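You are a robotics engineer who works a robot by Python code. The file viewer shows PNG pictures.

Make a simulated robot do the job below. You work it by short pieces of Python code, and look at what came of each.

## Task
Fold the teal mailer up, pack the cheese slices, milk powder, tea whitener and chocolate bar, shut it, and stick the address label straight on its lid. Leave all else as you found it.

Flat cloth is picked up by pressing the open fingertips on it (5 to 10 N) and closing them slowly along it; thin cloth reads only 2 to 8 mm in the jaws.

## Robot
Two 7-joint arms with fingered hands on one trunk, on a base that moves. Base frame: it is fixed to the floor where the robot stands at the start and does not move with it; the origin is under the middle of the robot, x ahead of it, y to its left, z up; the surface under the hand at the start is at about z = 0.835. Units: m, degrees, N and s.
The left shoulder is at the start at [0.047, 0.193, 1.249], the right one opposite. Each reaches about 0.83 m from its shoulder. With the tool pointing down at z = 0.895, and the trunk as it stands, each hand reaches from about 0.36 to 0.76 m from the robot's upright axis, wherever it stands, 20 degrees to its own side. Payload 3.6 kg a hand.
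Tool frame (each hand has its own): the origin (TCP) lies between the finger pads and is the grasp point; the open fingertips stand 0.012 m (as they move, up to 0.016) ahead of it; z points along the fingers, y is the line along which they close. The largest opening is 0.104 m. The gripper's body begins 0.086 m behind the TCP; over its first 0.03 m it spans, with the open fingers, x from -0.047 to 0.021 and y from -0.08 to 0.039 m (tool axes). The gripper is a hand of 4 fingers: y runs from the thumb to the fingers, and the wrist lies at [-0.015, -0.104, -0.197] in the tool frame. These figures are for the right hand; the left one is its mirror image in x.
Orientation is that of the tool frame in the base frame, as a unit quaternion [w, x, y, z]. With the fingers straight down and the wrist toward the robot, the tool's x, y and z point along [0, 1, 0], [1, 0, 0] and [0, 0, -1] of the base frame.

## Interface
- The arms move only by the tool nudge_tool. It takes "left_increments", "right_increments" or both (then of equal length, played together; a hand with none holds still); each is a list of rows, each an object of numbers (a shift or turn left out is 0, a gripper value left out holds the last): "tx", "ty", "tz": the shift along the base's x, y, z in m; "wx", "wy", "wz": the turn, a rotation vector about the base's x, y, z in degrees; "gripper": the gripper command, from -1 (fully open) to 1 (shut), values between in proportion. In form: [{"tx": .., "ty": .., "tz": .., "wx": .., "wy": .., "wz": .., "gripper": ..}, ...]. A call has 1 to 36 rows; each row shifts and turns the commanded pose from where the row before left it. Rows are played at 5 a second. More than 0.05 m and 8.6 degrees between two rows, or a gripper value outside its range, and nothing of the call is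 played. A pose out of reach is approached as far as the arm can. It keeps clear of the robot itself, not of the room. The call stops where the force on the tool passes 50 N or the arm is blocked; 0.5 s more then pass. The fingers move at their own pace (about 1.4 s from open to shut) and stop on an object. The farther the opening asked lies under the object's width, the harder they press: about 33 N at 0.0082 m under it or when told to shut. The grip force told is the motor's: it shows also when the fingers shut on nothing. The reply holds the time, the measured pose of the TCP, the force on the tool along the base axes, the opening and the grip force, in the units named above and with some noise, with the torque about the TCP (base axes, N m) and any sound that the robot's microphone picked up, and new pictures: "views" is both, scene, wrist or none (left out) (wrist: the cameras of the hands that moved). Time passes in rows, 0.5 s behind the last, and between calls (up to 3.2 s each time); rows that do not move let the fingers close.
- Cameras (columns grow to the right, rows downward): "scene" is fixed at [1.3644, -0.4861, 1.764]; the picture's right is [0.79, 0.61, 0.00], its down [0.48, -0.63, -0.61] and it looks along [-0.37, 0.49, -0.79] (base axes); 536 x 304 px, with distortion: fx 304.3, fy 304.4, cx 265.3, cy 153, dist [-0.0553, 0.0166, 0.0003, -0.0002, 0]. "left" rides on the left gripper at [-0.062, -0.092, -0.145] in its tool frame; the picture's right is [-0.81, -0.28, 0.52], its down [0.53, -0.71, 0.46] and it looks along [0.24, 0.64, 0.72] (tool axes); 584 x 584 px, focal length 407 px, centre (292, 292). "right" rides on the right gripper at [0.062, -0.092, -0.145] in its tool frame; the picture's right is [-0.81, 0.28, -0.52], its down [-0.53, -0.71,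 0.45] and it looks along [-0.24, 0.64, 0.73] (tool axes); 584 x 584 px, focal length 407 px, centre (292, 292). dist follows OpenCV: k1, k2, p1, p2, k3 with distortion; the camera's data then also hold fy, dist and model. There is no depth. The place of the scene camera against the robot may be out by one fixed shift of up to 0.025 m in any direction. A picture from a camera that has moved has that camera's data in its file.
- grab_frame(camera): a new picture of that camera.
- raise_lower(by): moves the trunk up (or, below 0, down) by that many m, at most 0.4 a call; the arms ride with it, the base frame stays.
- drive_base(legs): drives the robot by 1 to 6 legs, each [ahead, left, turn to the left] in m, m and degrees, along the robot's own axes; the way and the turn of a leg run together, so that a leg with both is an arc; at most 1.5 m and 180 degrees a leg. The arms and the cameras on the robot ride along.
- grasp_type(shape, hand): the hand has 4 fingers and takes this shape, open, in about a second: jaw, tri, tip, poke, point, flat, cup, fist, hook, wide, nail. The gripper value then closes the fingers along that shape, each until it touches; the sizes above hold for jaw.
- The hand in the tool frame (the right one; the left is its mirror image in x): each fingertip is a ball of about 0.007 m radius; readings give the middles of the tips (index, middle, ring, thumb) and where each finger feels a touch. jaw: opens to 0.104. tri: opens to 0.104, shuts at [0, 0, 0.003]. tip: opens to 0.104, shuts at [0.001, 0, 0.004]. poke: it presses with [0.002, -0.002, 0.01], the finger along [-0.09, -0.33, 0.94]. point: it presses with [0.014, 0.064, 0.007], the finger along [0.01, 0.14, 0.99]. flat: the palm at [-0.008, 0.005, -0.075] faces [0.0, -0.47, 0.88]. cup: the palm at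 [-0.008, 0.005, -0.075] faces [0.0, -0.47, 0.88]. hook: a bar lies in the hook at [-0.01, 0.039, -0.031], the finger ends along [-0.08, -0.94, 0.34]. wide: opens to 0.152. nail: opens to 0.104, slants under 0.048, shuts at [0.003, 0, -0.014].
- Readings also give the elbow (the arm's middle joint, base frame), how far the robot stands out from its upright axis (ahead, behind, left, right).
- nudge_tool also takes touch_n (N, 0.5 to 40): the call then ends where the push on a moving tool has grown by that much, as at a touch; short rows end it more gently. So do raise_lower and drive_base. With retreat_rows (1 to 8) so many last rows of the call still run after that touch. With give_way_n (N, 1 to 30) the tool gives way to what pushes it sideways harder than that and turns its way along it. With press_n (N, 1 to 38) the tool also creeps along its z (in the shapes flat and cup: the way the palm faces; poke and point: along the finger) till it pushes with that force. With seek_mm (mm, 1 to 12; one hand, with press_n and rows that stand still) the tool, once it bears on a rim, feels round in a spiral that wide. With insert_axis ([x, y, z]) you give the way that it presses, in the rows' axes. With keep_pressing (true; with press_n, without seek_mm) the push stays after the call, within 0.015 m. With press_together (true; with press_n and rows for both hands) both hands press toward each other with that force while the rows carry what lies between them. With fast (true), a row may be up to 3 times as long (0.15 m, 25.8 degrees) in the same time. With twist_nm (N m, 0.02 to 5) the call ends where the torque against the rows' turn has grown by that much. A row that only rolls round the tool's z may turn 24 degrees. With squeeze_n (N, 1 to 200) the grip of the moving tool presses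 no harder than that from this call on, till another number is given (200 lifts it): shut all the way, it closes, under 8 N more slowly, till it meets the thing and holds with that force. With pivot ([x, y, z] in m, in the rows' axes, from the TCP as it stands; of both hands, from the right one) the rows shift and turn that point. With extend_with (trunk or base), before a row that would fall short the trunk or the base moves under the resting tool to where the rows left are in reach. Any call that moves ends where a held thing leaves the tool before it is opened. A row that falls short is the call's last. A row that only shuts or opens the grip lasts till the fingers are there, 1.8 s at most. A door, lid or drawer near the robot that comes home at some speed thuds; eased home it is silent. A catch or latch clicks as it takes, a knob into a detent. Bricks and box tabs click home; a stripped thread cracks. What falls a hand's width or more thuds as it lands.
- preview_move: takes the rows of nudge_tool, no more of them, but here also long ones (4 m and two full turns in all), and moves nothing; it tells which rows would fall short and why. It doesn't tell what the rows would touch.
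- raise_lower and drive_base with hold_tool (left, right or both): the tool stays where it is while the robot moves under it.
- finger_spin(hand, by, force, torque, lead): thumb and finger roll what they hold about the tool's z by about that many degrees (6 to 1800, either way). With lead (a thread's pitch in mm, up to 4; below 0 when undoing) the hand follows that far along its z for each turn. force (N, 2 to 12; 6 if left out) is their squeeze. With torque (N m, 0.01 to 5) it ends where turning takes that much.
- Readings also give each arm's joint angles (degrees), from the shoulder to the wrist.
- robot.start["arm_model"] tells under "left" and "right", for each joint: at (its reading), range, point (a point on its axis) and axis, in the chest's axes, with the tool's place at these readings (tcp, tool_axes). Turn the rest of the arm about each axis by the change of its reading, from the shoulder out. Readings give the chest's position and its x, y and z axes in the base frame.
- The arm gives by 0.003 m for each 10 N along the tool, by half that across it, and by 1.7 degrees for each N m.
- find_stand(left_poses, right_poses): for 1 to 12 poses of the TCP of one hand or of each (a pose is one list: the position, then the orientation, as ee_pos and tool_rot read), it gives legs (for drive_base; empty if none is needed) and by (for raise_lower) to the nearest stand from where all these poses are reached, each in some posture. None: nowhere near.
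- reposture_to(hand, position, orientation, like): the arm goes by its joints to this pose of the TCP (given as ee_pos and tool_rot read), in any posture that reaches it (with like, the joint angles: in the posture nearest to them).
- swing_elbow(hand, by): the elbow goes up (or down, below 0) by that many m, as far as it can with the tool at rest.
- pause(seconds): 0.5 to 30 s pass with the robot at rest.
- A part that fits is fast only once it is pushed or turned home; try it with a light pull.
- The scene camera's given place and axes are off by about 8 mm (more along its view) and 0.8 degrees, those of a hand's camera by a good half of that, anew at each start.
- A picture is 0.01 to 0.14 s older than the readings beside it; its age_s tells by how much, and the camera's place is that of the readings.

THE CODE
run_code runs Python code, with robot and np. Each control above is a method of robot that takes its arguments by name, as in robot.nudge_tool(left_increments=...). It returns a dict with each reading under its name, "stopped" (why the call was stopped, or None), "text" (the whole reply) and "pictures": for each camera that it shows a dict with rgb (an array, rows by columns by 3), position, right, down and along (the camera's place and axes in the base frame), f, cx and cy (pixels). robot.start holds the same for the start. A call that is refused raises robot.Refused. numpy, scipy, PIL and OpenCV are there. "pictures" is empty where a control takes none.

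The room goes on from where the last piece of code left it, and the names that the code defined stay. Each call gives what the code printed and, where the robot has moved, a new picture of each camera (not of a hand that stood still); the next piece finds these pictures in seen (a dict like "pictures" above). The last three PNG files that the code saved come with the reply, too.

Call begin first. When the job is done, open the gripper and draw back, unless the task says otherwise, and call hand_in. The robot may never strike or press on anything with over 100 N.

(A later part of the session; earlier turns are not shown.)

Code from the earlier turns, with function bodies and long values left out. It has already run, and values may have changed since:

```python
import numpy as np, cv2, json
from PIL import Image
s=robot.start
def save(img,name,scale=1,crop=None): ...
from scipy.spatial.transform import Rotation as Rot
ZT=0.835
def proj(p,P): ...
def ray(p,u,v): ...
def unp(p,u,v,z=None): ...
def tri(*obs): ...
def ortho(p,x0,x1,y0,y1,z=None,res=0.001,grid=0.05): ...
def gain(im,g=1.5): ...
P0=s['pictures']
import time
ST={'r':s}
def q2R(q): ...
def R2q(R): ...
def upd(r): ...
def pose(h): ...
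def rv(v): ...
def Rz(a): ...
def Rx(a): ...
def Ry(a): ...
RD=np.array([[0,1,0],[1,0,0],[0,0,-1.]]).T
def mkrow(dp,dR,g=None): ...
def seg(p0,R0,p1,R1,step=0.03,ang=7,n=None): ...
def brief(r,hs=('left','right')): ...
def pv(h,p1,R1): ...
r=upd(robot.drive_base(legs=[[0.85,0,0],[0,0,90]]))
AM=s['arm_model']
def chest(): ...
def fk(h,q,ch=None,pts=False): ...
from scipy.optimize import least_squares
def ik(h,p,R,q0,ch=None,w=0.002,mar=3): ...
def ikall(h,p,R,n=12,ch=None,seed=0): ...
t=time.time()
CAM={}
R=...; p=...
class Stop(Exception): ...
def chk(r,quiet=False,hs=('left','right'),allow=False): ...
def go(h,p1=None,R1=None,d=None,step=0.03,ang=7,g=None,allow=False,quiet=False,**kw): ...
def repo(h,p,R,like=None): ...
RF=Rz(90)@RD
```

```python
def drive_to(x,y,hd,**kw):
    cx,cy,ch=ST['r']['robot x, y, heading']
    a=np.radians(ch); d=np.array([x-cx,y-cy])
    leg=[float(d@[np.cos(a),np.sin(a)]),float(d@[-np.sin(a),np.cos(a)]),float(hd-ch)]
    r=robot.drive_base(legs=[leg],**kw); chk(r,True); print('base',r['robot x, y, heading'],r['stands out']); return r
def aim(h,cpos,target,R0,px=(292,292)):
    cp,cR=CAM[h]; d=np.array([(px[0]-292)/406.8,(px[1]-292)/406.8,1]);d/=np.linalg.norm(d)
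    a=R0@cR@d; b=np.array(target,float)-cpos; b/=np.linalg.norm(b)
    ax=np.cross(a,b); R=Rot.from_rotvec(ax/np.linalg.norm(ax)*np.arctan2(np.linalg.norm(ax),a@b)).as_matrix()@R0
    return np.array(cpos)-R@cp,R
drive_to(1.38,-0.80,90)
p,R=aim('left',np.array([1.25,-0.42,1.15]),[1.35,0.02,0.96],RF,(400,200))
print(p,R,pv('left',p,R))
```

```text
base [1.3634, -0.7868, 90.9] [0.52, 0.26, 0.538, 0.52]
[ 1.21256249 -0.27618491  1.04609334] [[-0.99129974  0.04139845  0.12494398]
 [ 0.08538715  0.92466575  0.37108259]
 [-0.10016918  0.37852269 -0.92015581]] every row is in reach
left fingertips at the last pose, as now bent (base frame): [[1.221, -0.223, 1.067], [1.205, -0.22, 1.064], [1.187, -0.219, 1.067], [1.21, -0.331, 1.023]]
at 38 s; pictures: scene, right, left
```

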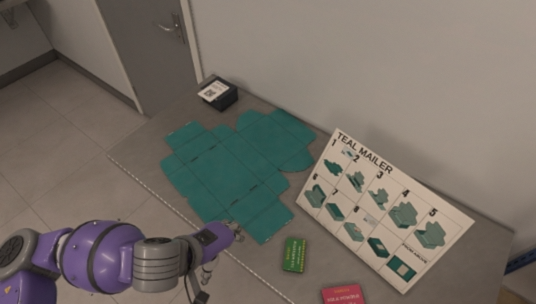

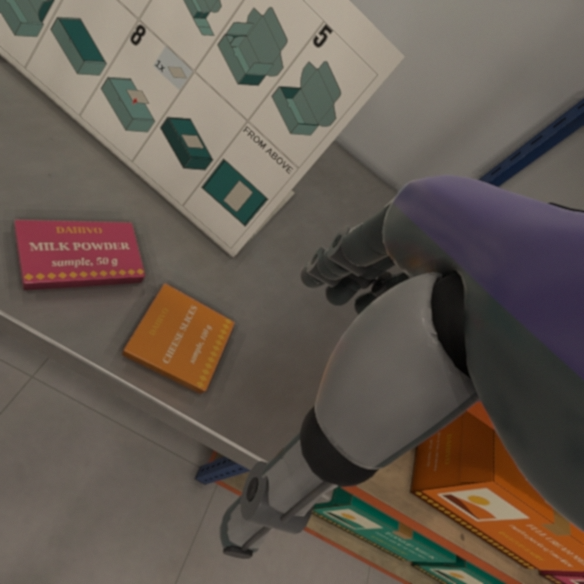

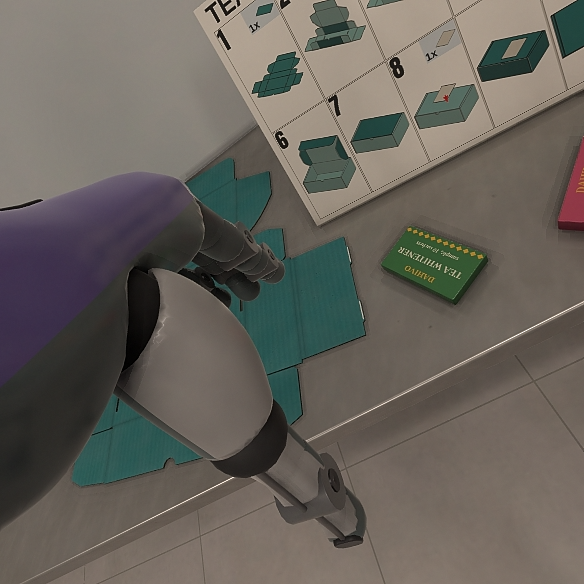

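```python
PICS={'items_r':seen['right'],'items_l':seen['left']}
p,R=aim('left',np.array([1.26,-0.36,1.15]),[1.35,0.03,0.97],RF,(370,170))
print(pv('left',p,R))
r=go('left',p,R,views='wrist')
c=r['pictures']['left'];PICS['board']=c
def plane_view(p,O,ex,ey,w,h,res):
    U,V=np.meshgrid(np.arange(0,w,res),np.arange(0,h,res))
    uv=np.nan_to_num(proj(p,np.array(O)+U[...,None]*np.array(ex)+V[...,None]*np.array(ey)),nan=-10).astype(np.float32)
    return cv2.remap(p['rgb'],uv[...,0],uv[...,1],cv2.INTER_CUBIC)
save(gain(c['rgb'],1.4),'a.png',2.5)
```

```text
every row is in reach
left fingertips at the last pose, as now bent (base frame): [[1.236, -0.173, 1.045], [1.22, -0.17, 1.043], [1.202, -0.168, 1.045], [1.221, -0.285, 1.014]]
L p [ 1.2271 -0.2302  1.0314] F [0.2, -0.6, 0.4] T [0.0, -0.02, -0.01] w 0.1038 gf 0.1 J [76.4, 47.5, -60.1, 116.2, 31.2, -68.0, 59.3]
  > left joints allow a turn about the tool's z of: [210.0, -120.0]
  > stops so far: 1
at 39 s; pictures: scene, left, a.png
```

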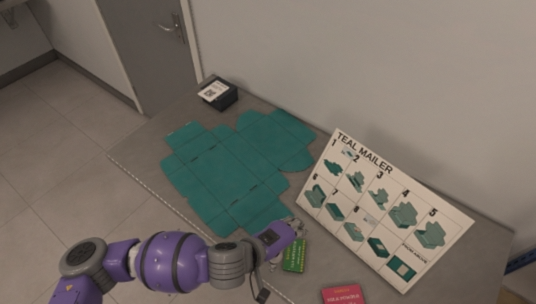

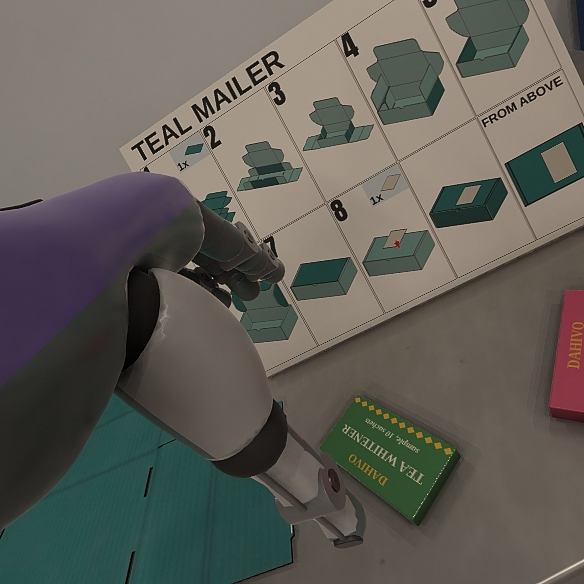

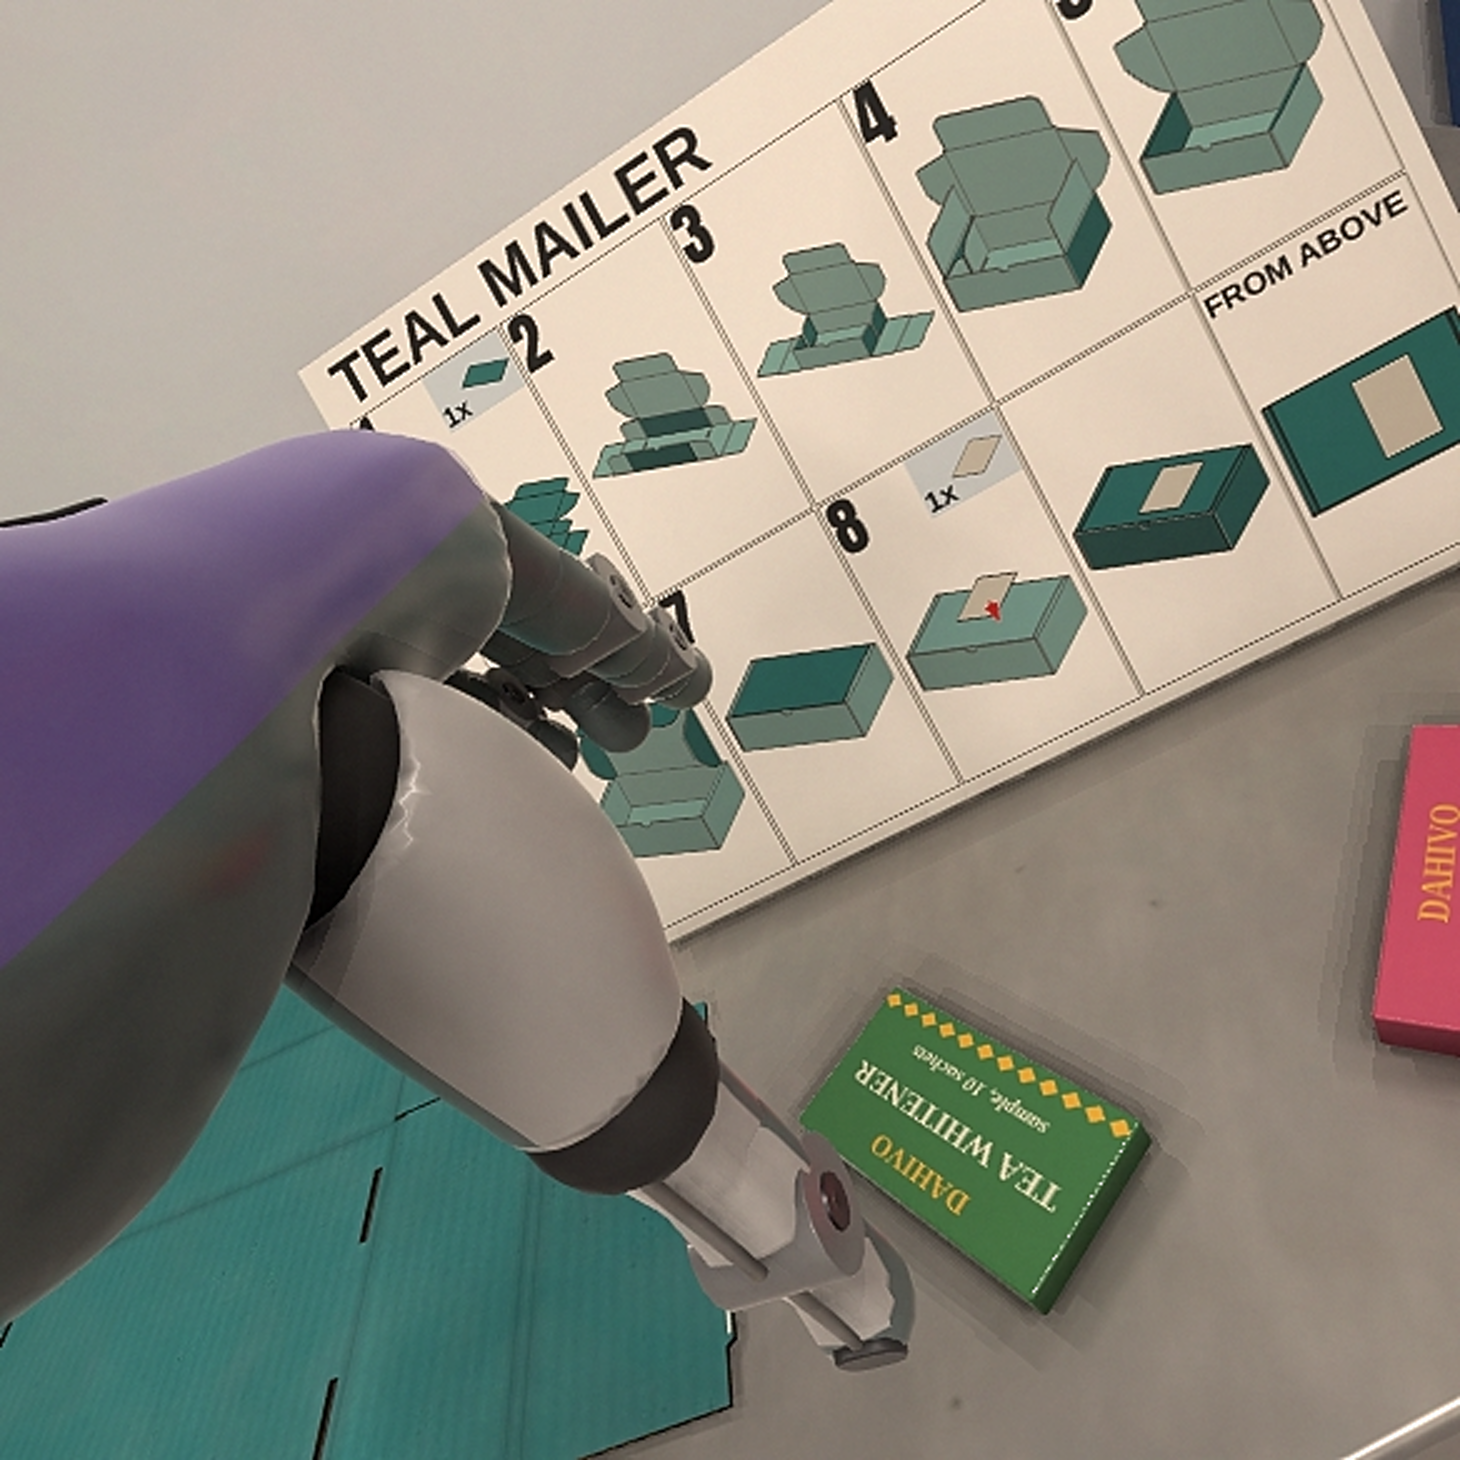

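```python
save(gain(PICS['items_l']['rgb'],1.5),'a.png',6,(260,90,420,220))
save(gain(c['rgb'],1.5),'b.png',4,(220,0,584,260))
save(gain(PICS['items_r']['rgb'],1.5),'c.png',4,(90,0,390,260))
```

```text
at 39 s; pictures: a.png, b.png, c.png
```

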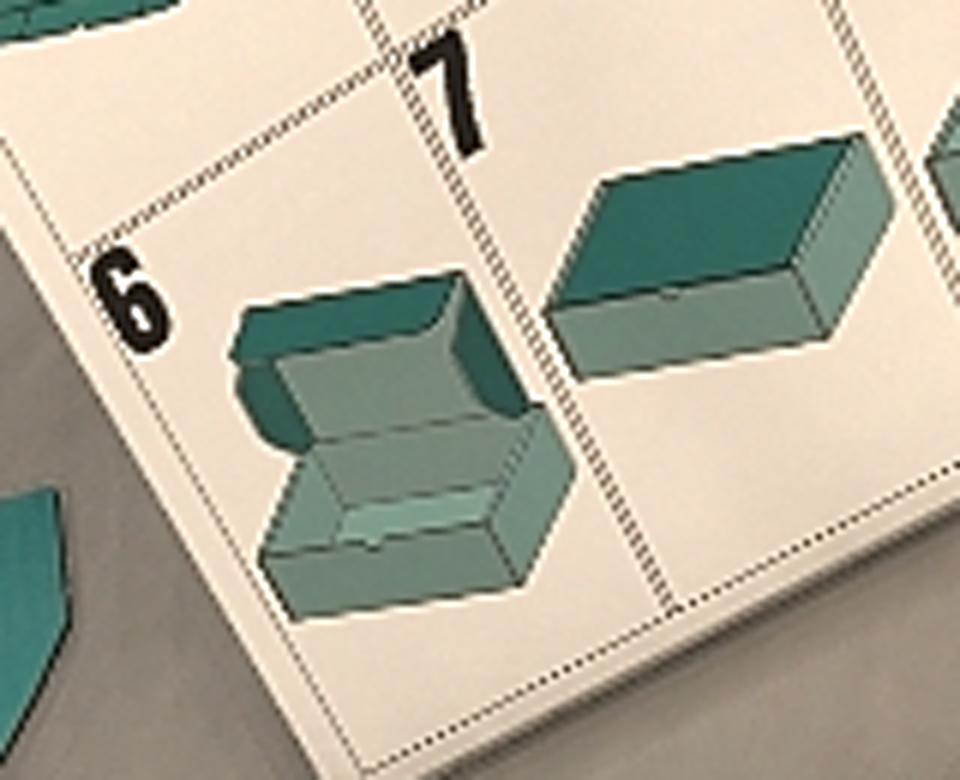

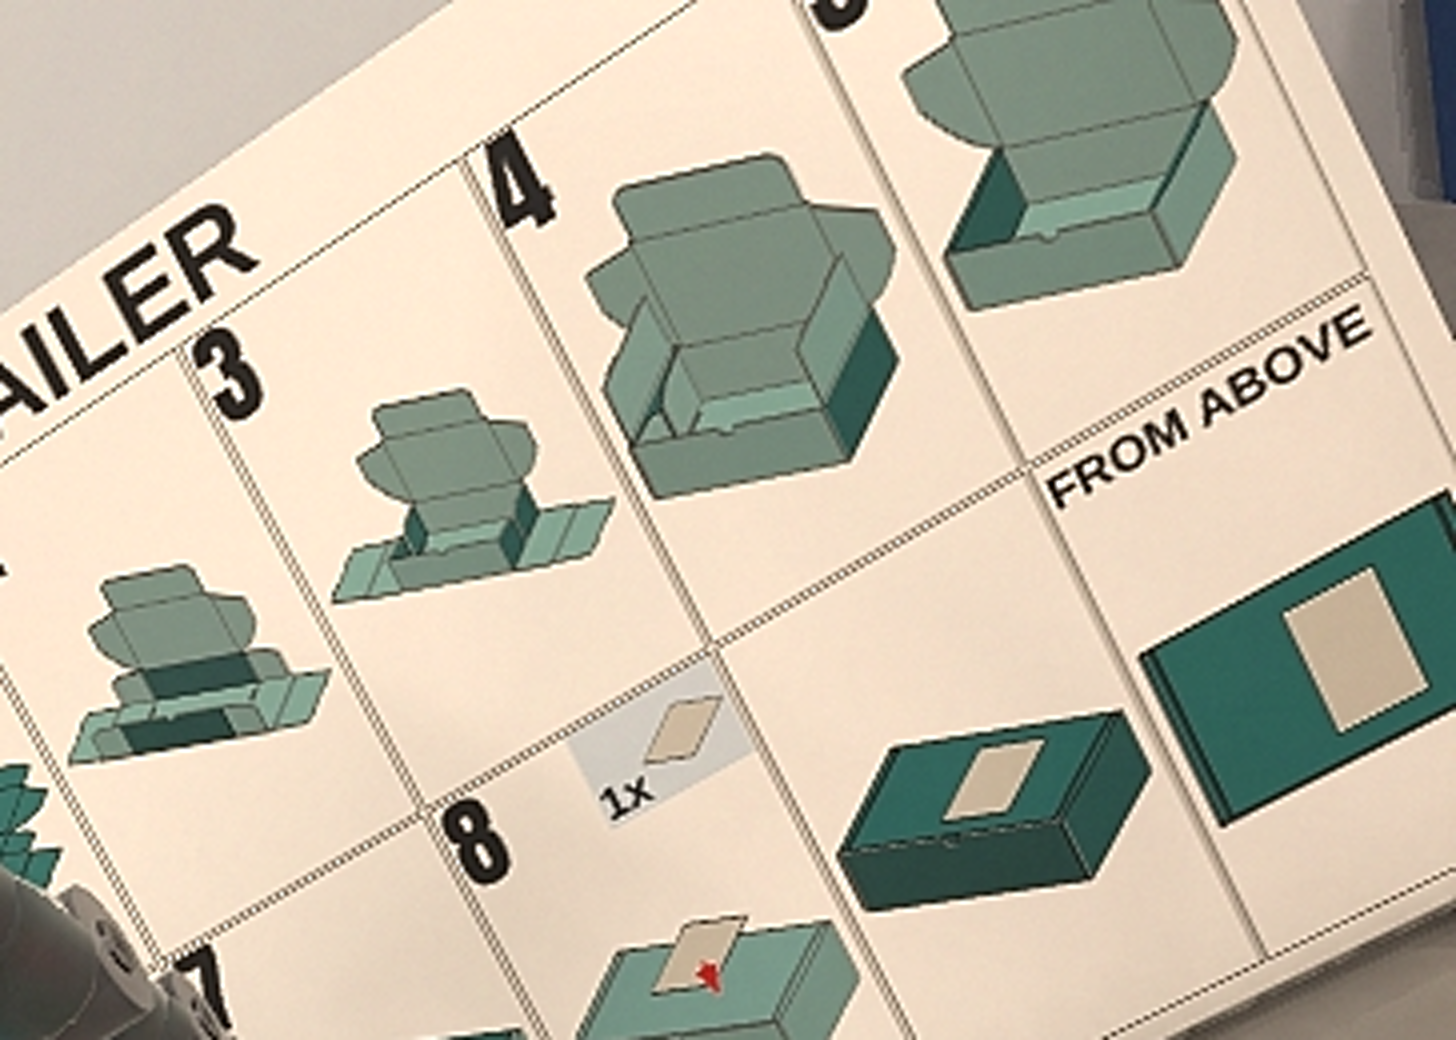

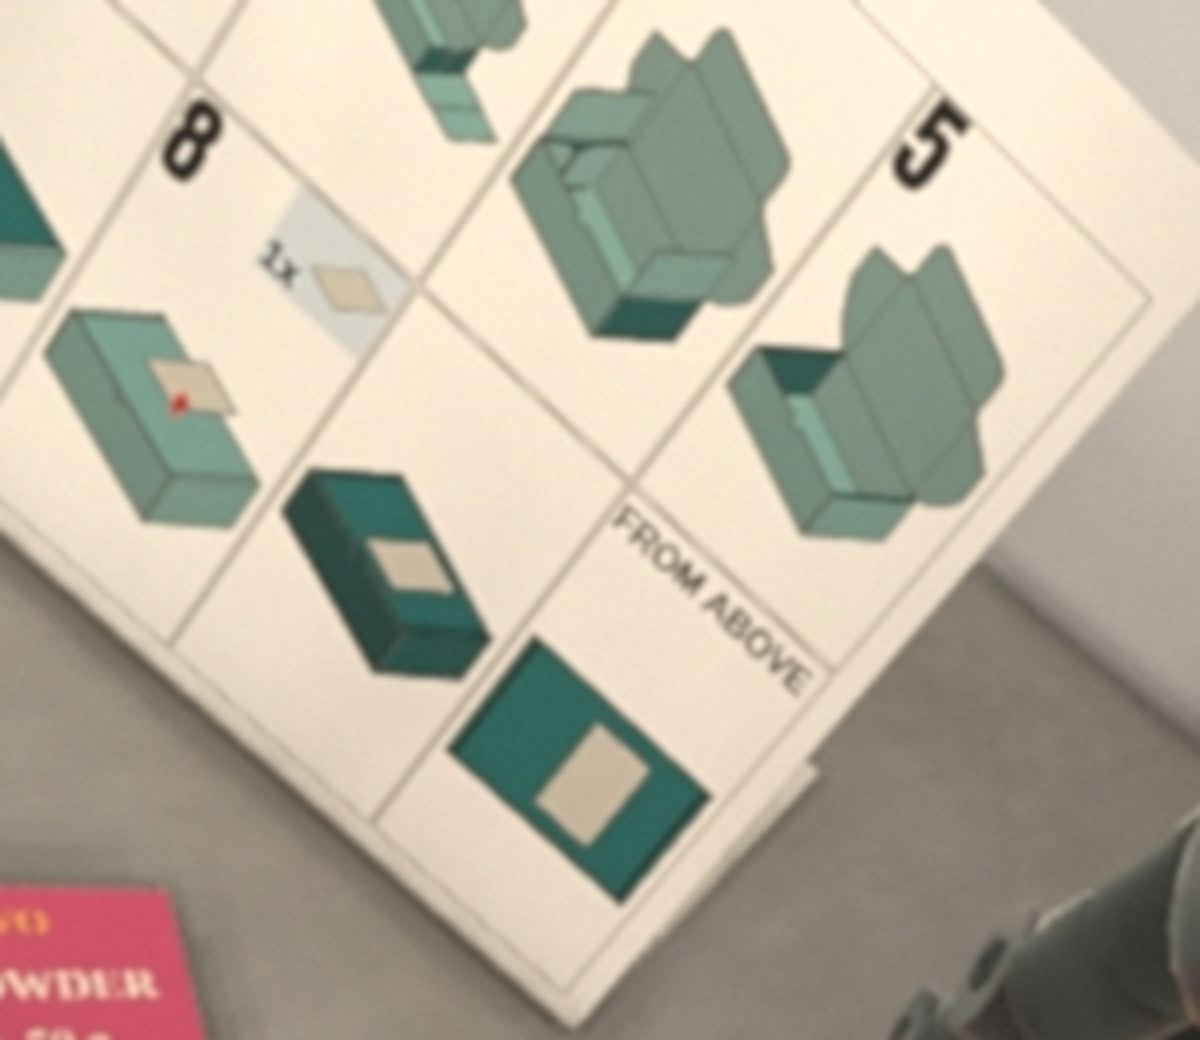

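```python
go('left',[1.15,-0.36,1.10],RF,quiet=True)
drive_to(0.86,-0.78,90)
drive_to(0.86,-0.68,90)
V=[]
def shot(h):
    r=robot.grab_frame(camera=h); c=dict(r['pictures'][h]); 
    if h!='scene': c['tool']=pose(h); c['hand']=h
    return c
p,R=aim('left',np.array([0.70,-0.30,1.20]),[0.80,-0.05,ZT],RF,(400,170))
print(p,pv('left',p,R))
go('left',p,R); V.append(shot('left'))
p,R=aim('right',np.array([1.02,-0.30,1.20]),[0.92,-0.05,ZT],RF,(184,170))
print(p,pv('right',p,R))
go('right',p,R); V.append(shot('right'))
save(gain(ortho(V[0],0.45,1.25,-0.35,0.40,res=0.0007),1.6),'a.png')
save(gain(ortho(V[1],0.45,1.25,-0.35,0.40,res=0.0007),1.6),'b.png')
```

```text
base [0.8522, -0.7725, 90.0] [0.52, 0.26, 0.533, 0.52]
base [0.8592, -0.6818, 89.8] [0.52, 0.26, 0.533, 0.52]
[ 0.65544123 -0.23678454  1.03599006] every row is in reach
left fingertips at the last pose, as now bent (base frame): [[0.667, -0.182, 1.02], [0.651, -0.179, 1.018], [0.634, -0.176, 1.021], [0.65, -0.295, 1.046]]
L p [ 0.6574 -0.2358  1.0347] F [-0.5, 0.0, 0.3] T [0.02, 0.01, -0.03] w 0.1038 gf 0.0 J [80.6, 60.1, -54.9, 121.3, 65.8, -86.6, 49.6]
  > left joints allow a turn about the tool's z of: [200.0, -150.0]
  > stops so far: 1
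[ 1.06711163 -0.23583003  1.03613054] every row is in reach
right fingertips at the last pose, as now bent (base frame): [[1.056, -0.181, 1.022], [1.073, -0.178, 1.02], [1.09, -0.175, 1.022], [1.074, -0.294, 1.047]]
R p [ 1.065  -0.2349  1.0364] F [-0.5, -0.4, 0.4] T [0.01, -0.01, 0.01] w 0.1037 gf 0.1 J [66.8, 52.7, -36.2, 121.1, 60.3, -96.5, 44.2]
  > right joints allow a turn about the tool's z of: [150.0, -200.0]
  > stops so far: 1
at 50 s; pictures: scene, right, left, a.png, b.png
```

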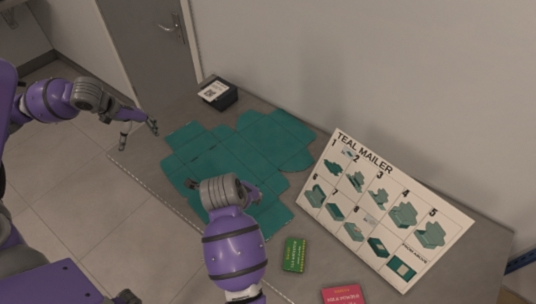

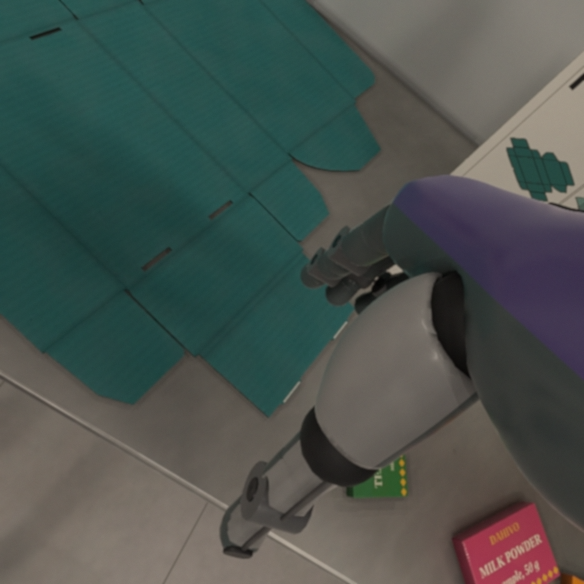

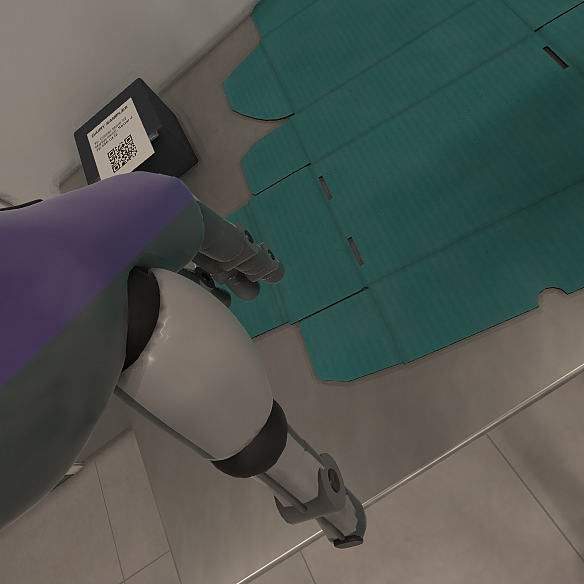

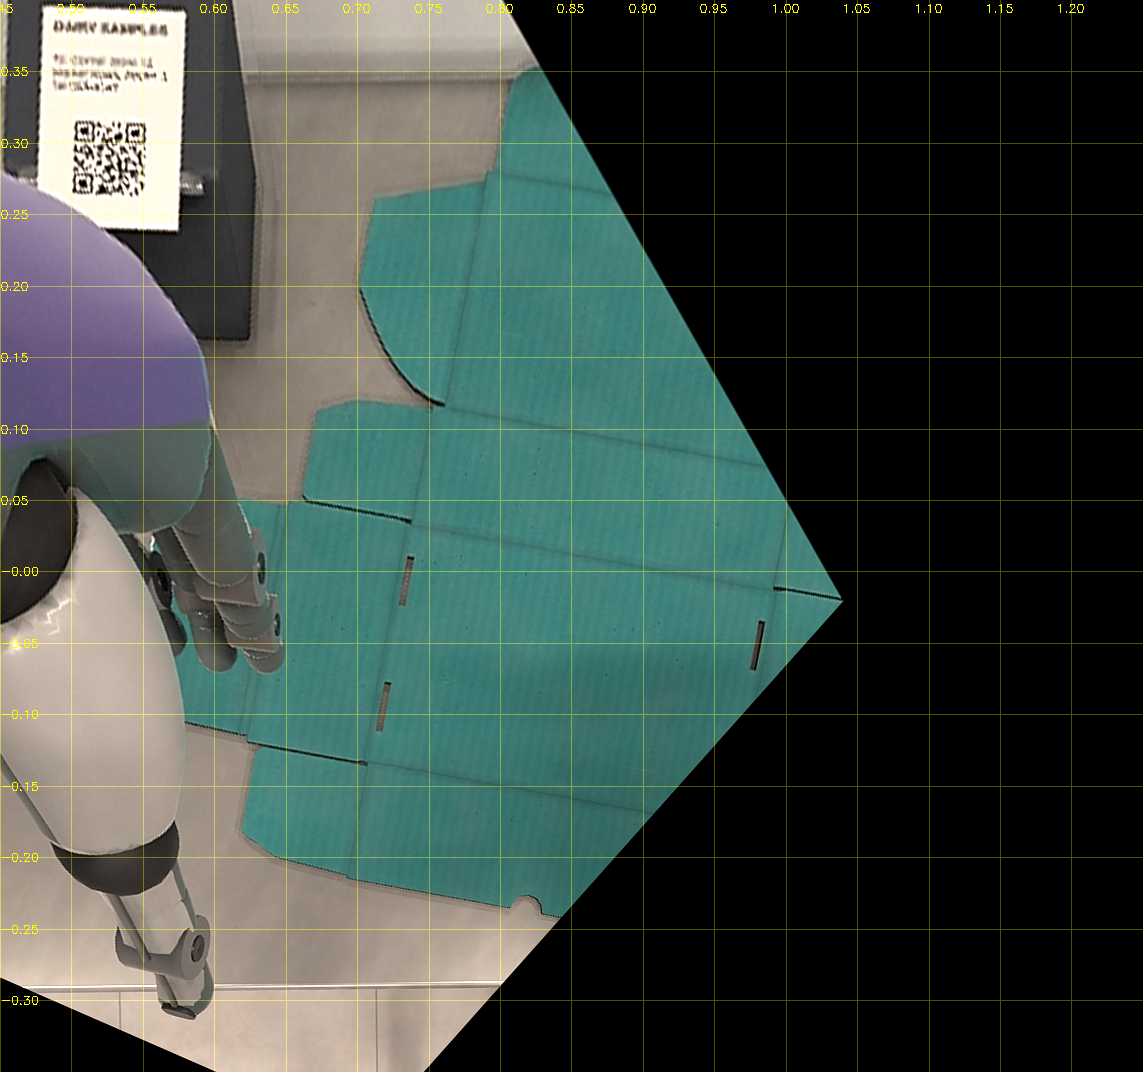

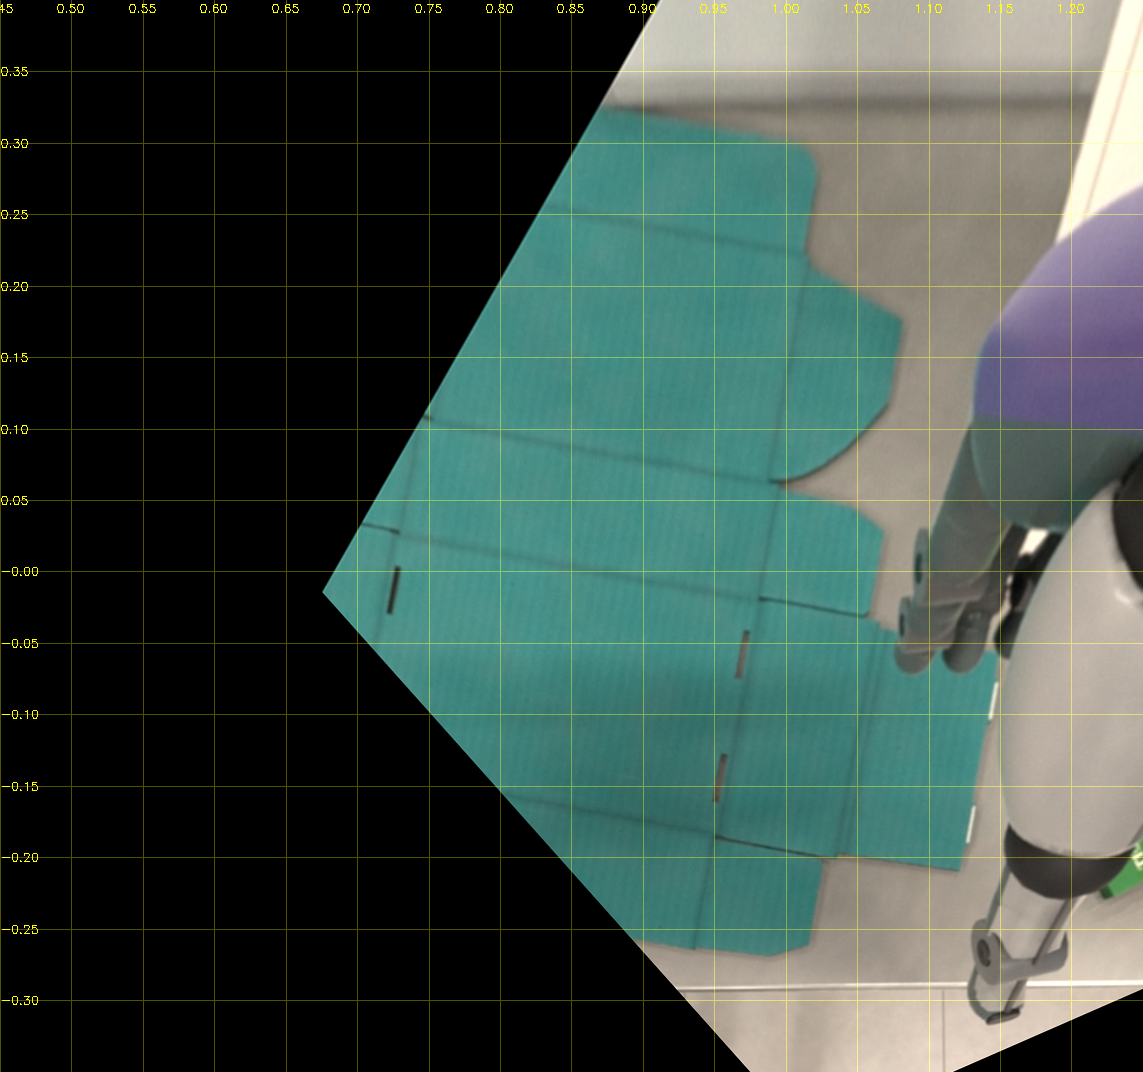

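```python
def inreach(h,p,R):
    t=pv(h,p,R); return t.startswith('every row'),t
VS=[shot('scene')]
for h,sg in (('left',-1),('right',1)):
    px=(400,170) if h=='left' else (184,170)
    for (dx,y,z,yaw,tx,ty) in [(0.12,-0.36,1.25,0,0.0,-0.05),(0.22,-0.22,1.16,30,0.02,-0.05),(0.12,-0.15,1.22,-20,0.0,0.02),(0.26,-0.30,1.10,10,0.08,-0.08),(0.10,-0.38,1.10,-15,0.05,-0.06)]:
        p,R=aim(h,np.array([0.86+sg*dx,y,z]),[0.85+sg*tx,ty,ZT],Rz(sg*yaw)@RF,px)
        ok,t=inreach(h,p,R)
        print(h,np.round(p,3),ok, '' if ok else t[:200])
        if ok and p[2]>0.92:
            go(h,p,R,quiet=True); chk(robot.pause(seconds=0.5),True); V.append(shot(h))
    go(h,[0.86+sg*0.30,-0.30,1.08],RF,quiet=True)
VS.append(shot('scene'))
print(len(V))
def sheet(ims,name,cols=4,sc=0.6):
    ims=[cv2.resize(i,None,fx=sc,fy=sc,interpolation=cv2.INTER_AREA) for i in ims]
    while len(ims)%cols: ims.append(np.zeros_like(ims[0]))
    Image.fromarray(np.vstack([np.hstack(ims[i:i+cols]) for i in range(0,len(ims),cols)])).save(name)
sheet([gain(v['rgb'],1.4) for v in V],'a.png')
```

```text
left [ 0.694 -0.291  1.089] True 
left [ 0.632 -0.136  0.999] True 
left [ 0.713 -0.136  1.041] True 
left [ 0.593 -0.209  0.943] True 
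left [ 0.705 -0.291  0.952] True 
right [ 1.023 -0.289  1.088] True 
right [ 1.082 -0.134  0.999] True 
right [ 1.002 -0.134  1.04 ] True 
right [ 1.121 -0.207  0.943] True 
right [ 1.01  -0.289  0.951] True 
12
at 73 s; pictures: scene, right, left, a.png
```

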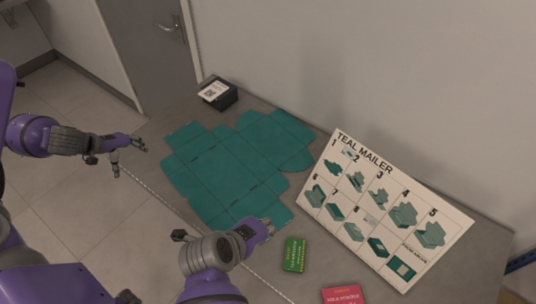

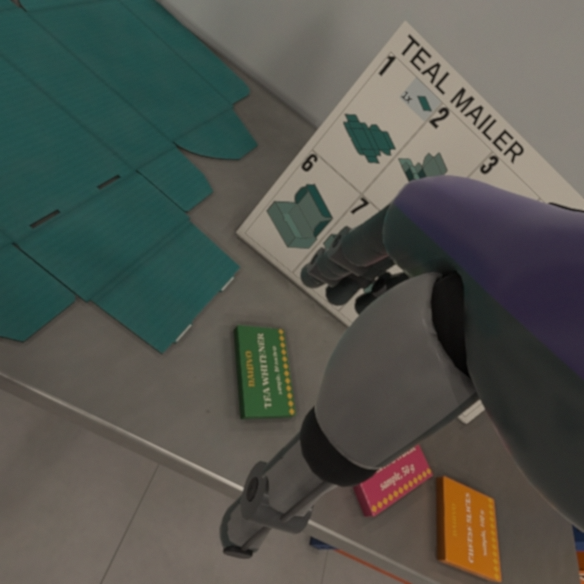

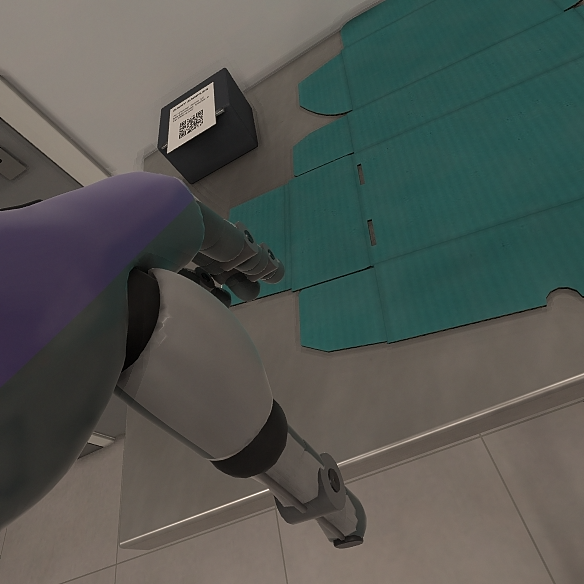

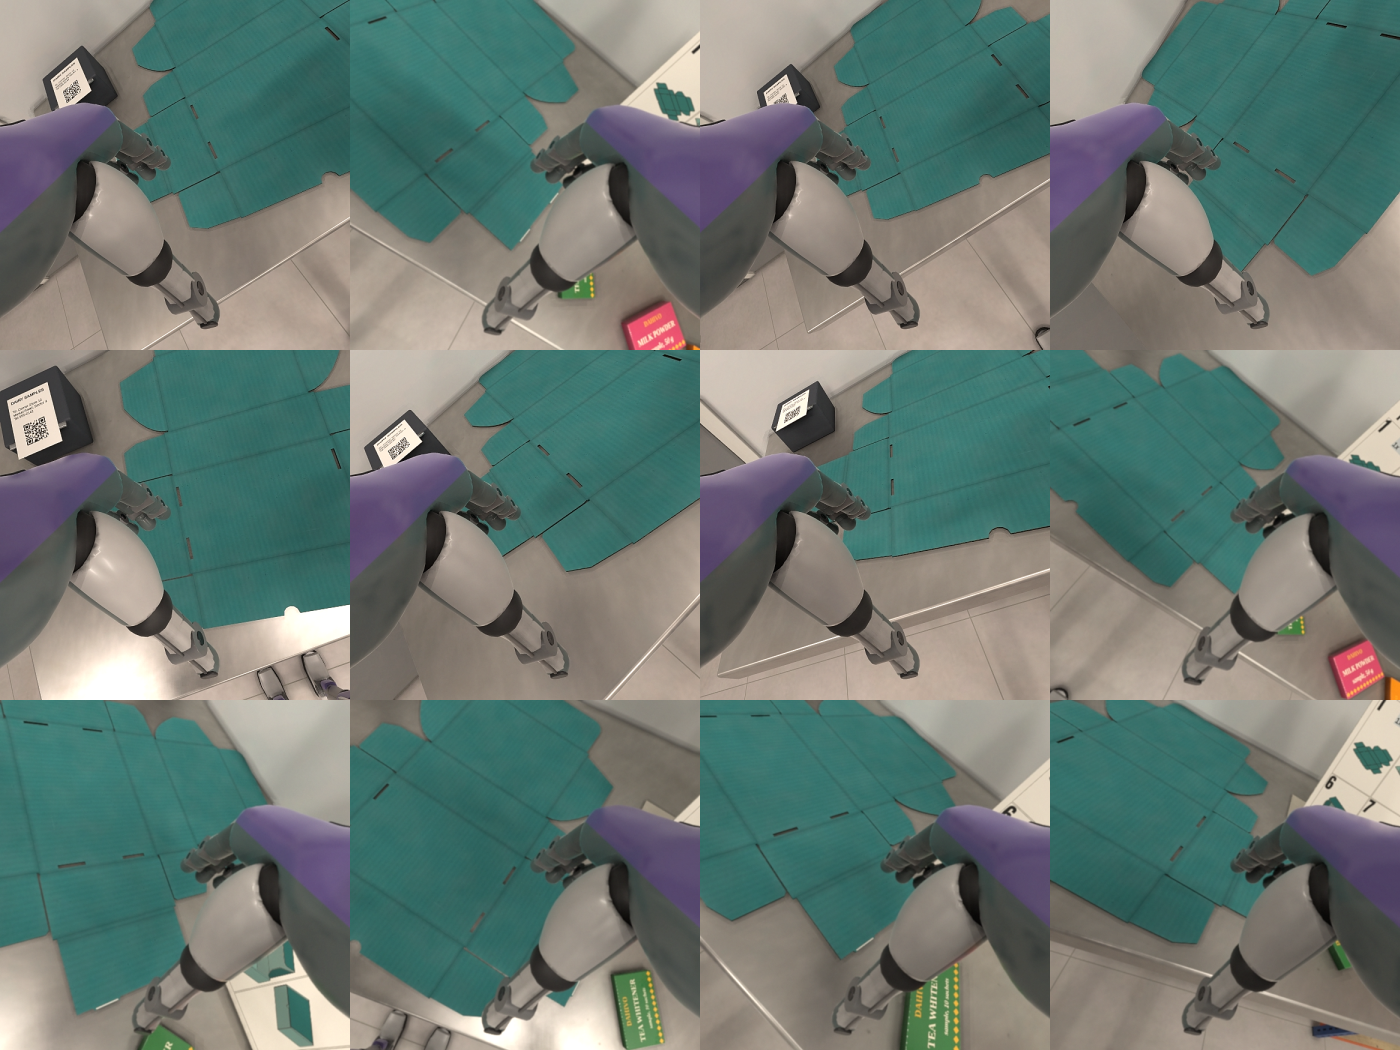

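```python
def tealness(rgb):
    f=rgb.astype(np.float32); return np.clip(((f[...,1]+f[...,2])/2-f[...,0])/30,0,1)
def patch(p,c,half,res,z,im):
    xs=np.arange(-half,half+res/2,res); X,Y=np.meshgrid(c[0]+xs,c[1]+xs)
    uv=np.nan_to_num(proj(p,np.stack([X,Y,np.full_like(X,z)],-1)),nan=-10).astype(np.float32)
    H,W=im.shape[:2]
    ok=(uv[...,0]>1)&(uv[...,0]<W-2)&(uv[...,1]>1)&(uv[...,1]<H-2)
    return cv2.remap(im,uv[...,0],uv[...,1],cv2.INTER_LINEAR),ok
HM={}
poly=np.array([[0,195],[100,180],[165,165],[205,190],[255,225],[295,265],[270,310],[285,400],[300,440],[350,455],[378,535],[340,560],[280,525],[230,490],[120,400],[0,540]])
m=np.zeros((584,584),np.uint8);cv2.fillPoly(m,[poly],1);HM['left']=m;HM['right']=m[:,::-1].copy()
# features: (approx xy in the ortho of reference view, ref view)
FE=[((0.735,-0.006),2),((0.719,-0.094),2),((0.980,-0.052),2),((0.964,-0.140),2),((0.82,-0.232),2),((0.625,-0.188),2),((0.712,0.260),2),((0.752,0.118),2),((0.79,0.274),2),((0.672,0.112),2),
    ((0.992,0.062),7),((1.08,0.178),7),((1.015,0.215),7),((1.066,0.028),7),((1.01,-0.262),7),((1.028,-0.200),7),((1.12,-0.208),1)]
ALL=V+[VS[0],dict(P0['scene'])]
for v in ALL: v['T']=tealness(v['rgb'])
def match(views,FE,search=0.016,half=0.022,res=0.0005,z=ZT+0.002):
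    obs=[]
    for fi,(c,rv_) in enumerate(FE):
        t,ok=patch(views[rv_],c,half,res,z,views[rv_]['T'])
        if ok.mean()<0.98: print('ref bad',fi);continue
        for vi,v in enumerate(views):
            a,ok=patch(v,c,half+search,res,z,v['T'])
            mm=cv2.matchTemplate(a,t,cv2.TM_CCOEFF_NORMED); _,mx,_,loc=cv2.minMaxLoc(mm)
            cc=np.array(c)+np.array(loc)*res-search
            _,ok=patch(v,cc,half*0.8,res,z,v['T'])
            if ok.mean()<0.999: continue
            if 'hand' in v and patch(v,cc,half*0.8,res,z,HM[v['hand']])[0].max()>0: continue
            if mx>0.72: obs.append((fi,vi,proj(v,[cc[0],cc[1],z]),mx))
    return obs
obs=match(ALL,FE); print(len(obs),np.bincount([o[1] for o in obs]),np.bincount([o[0] for o in obs]))
def corr(v,x):
    B=np.array([v['right'],v['down'],v['along']]).T
    U,_,Vt=np.linalg.svd(B);B=U@Vt
    B2=B@Rot.from_rotvec(x[3:6]).as_matrix(); w=dict(v)
    w['position']=v['position']+B@x[:3]; w['right'],w['down'],w['along']=B2.T; return w
ci=lambda v:{'left':0,'right':1}.get(v.get('hand'),2)
def resid(x):
    X=np.c_[x[19:].reshape(-1,2),np.full(len(FE),x[18])]
    cv_=[corr(v,x[6*ci(v):6*ci(v)+6]) for v in ALL]
    e=[proj(cv_[vi],X[fi])-uv for fi,vi,uv,_ in obs]
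    pri=np.r_[x[0:3]/0.005,x[3:6]/0.01,x[6:9]/0.005,x[9:12]/0.01,x[12:15]/0.02,x[15:18]/0.02,(x[18]-ZT-0.002)/0.01]
    return np.r_[np.concatenate(e),pri*0.7]
x0=np.r_[np.zeros(18),ZT+0.002,np.array([f[0] for f in FE]).ravel()]
o=least_squares(resid,x0,loss='soft_l1',x_scale=0.01)
e=resid(o.x)[:2*len(obs)].reshape(-1,2);print('rms',np.sqrt((e**2).mean()),np.median(np.abs(e)))
print(np.round(o.x[:18].reshape(3,6)*[1000,1000,1000,57.3,57.3,57.3],2),o.x[18])
for vi in range(len(ALL)):
    k=[i for i,ob in enumerate(obs) if ob[1]==vi]; print(vi,len(k),np.round(e[k].mean(0),2),np.round(e[k].std(0),2))
```

```text
126 [ 7  8 10  6  5  7  7 12  9  8  8  9 13 17] [12 10  9  8  6  5  8 12 11  8 10  5  7  2  4  6  3]
rms 0.7344304018516769 0.3242027895949491
[[ -2.3    1.96   2.3   -0.48   0.27  -0.04]
 [  1.67  -1.6    3.72   0.1   -0.1   -0.21]
 [ -0.34 -19.     7.97  -0.33  -0.44  -0.4 ]] 0.8390865962857434
0 7 [ 0.54 -0.5 ] [0.18 0.34]
1 8 [ 0.31 -0.24] [0.36 0.41]
2 10 [0.04 0.37] [0.14 0.17]
3 6 [0.21 0.01] [0.45 0.51]
4 5 [0.36 0.21] [0.13 0.34]
5 7 [-1.26  0.71] [0.61 0.46]
6 7 [-0.16 -1.22] [0.15 0.86]
7 12 [0.23 0.05] [0.37 0.46]
8 9 [-0.99 -0.12] [0.72 0.5 ]
9 8 [0.34 0.21] [0.4  0.31]
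10 8 [0.3  0.26] [0.75 0.38]
11 9 [-0.44 -0.18] [0.46 0.33]
12 13 [-0.37  0.34] [1.29 1.26]
13 17 [-0.01 -0.05] [0.48 0.25]
at 73 s; pictures: none, as the robot has not moved
```

```python
CAL={'left':o.x[0:6].copy(),'right':o.x[6:12].copy(),'scene':o.x[12:18].copy()}
FX=o.x[19:].reshape(-1,2); ZB=0.839; ZT=0.836
def C(v,h=None):
    return corr(v,CAL[h or v.get('hand','scene')])
def cam(h):
    c=shot(h); return C(c,h)
sl=FX[:4];print(sl)
ctr=sl.mean(0); ex=(sl[2]+sl[3]-sl[0]-sl[1]);ang=np.degrees(np.arctan2(ex[1],ex[0]));print(ctr,ang,np.linalg.norm(ex)/2,np.linalg.norm(sl[0]-sl[1]))
def orthoB(p,B,u0,u1,v0,v1,z,res,im=None):
    cx,cy,a=B; R=Rz(a); U,W=np.meshgrid(np.arange(u0,u1,res),np.arange(v1,v0,-res))
    P=np.stack([U,W,np.zeros_like(U)],-1)@R.T+[cx,cy,z]
    uv=np.nan_to_num(proj(p,P),nan=-10).astype(np.float32)
    return cv2.remap(p['rgb'] if im is None else im,uv[...,0],uv[...,1],cv2.INTER_LINEAR)
def gridB(im,u0,u1,v0,v1,res,g=0.02,al=0.15):
    ov=im.copy()
    for gx in np.arange(np.ceil(u0/g)*g,u1,g):
        c=int(round((gx-u0)/res)); cv2.line(ov,(c,0),(c,im.shape[0]),(255,255,0),1)
    for gy in np.arange(np.ceil(v0/g)*g,v1,g):
        r=int(round((v1-gy)/res)); cv2.line(ov,(0,r),(im.shape[1],r),(255,255,0),1)
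    im=cv2.addWeighted(im,1-al,ov,al,0)
    for gx in np.arange(np.ceil(u0/g)*g,u1,g):
        c=int(round((gx-u0)/res)); cv2.putText(im,f'{gx*1000:.0f}',(c-12,12),0,0.35,(255,255,0),1)
    for gy in np.arange(np.ceil(v0/g)*g,v1,g):
        r=int(round((v1-gy)/res)); cv2.putText(im,f'{gy*1000:.0f}',(0,r+4),0,0.35,(255,255,0),1)
    return im
B0=(ctr[0],ctr[1],ang); box=(-0.33,0.33,-0.19,0.44)
acc=0;wt=0
for v in V:
    c=C(v); w=orthoB(c,B0,*box,ZB,0.0005,im=(1-cv2.dilate(HM[v['hand']],np.ones((15,15)))).astype(np.float32))*(3 if v['hand']=='left' else 1)
    acc=acc+orthoB(c,B0,*box,ZB,0.0005).astype(float)*w[...,None];wt=wt+w
mos=(acc/np.maximum(wt,1e-3)[...,None]).astype(np.uint8)
save(gridB(gain(mos,1.8),*box,0.0005),'a.png')
```

```text
[[ 0.73087452 -0.01576438]
 [ 0.71552974 -0.10148379]
 [ 0.97185265 -0.05995904]
 [ 0.95693797 -0.14567636]]
[ 0.84379872 -0.08072089] -10.383080584803716 0.24520853879421262 0.08708202039258965
at 73 s; pictures: a.png
```

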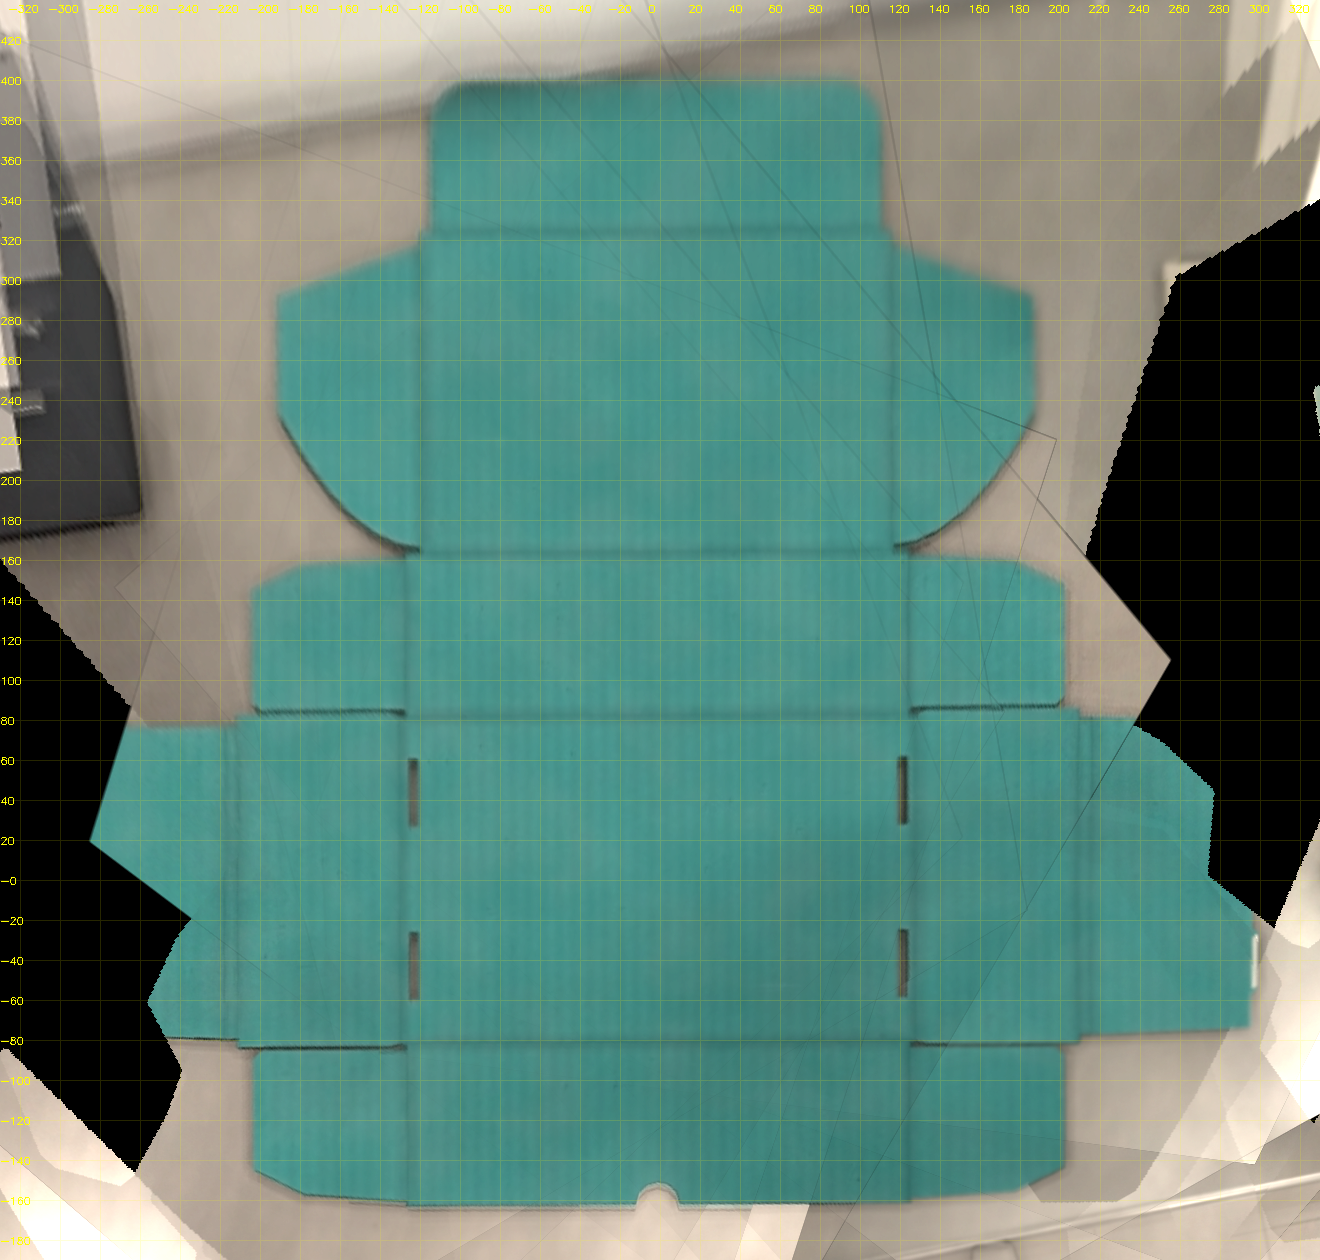

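```python
go('right',[0.98,-0.22,1.02],RF,quiet=True)
p,R=aim('left',np.array([0.74,-0.26,1.12]),[0.98,-0.22,1.06],Rz(-60)@RF,(420,170))
print(p,R,pv('left',p,R))
```

```text
[ 0.86286176 -0.16398374  1.02744297] [[-0.35988317  0.79001853  0.49634145]
 [ 0.91688353  0.39791361  0.0314538 ]
 [-0.17265193  0.466407   -0.86755739]] every row is in reach
left fingertips at the last pose, as now bent (base frame): [[0.911, -0.145, 1.052], [0.907, -0.129, 1.049], [0.899, -0.114, 1.05], [0.816, -0.187, 0.998]]
at 75 s; pictures: scene, right
```

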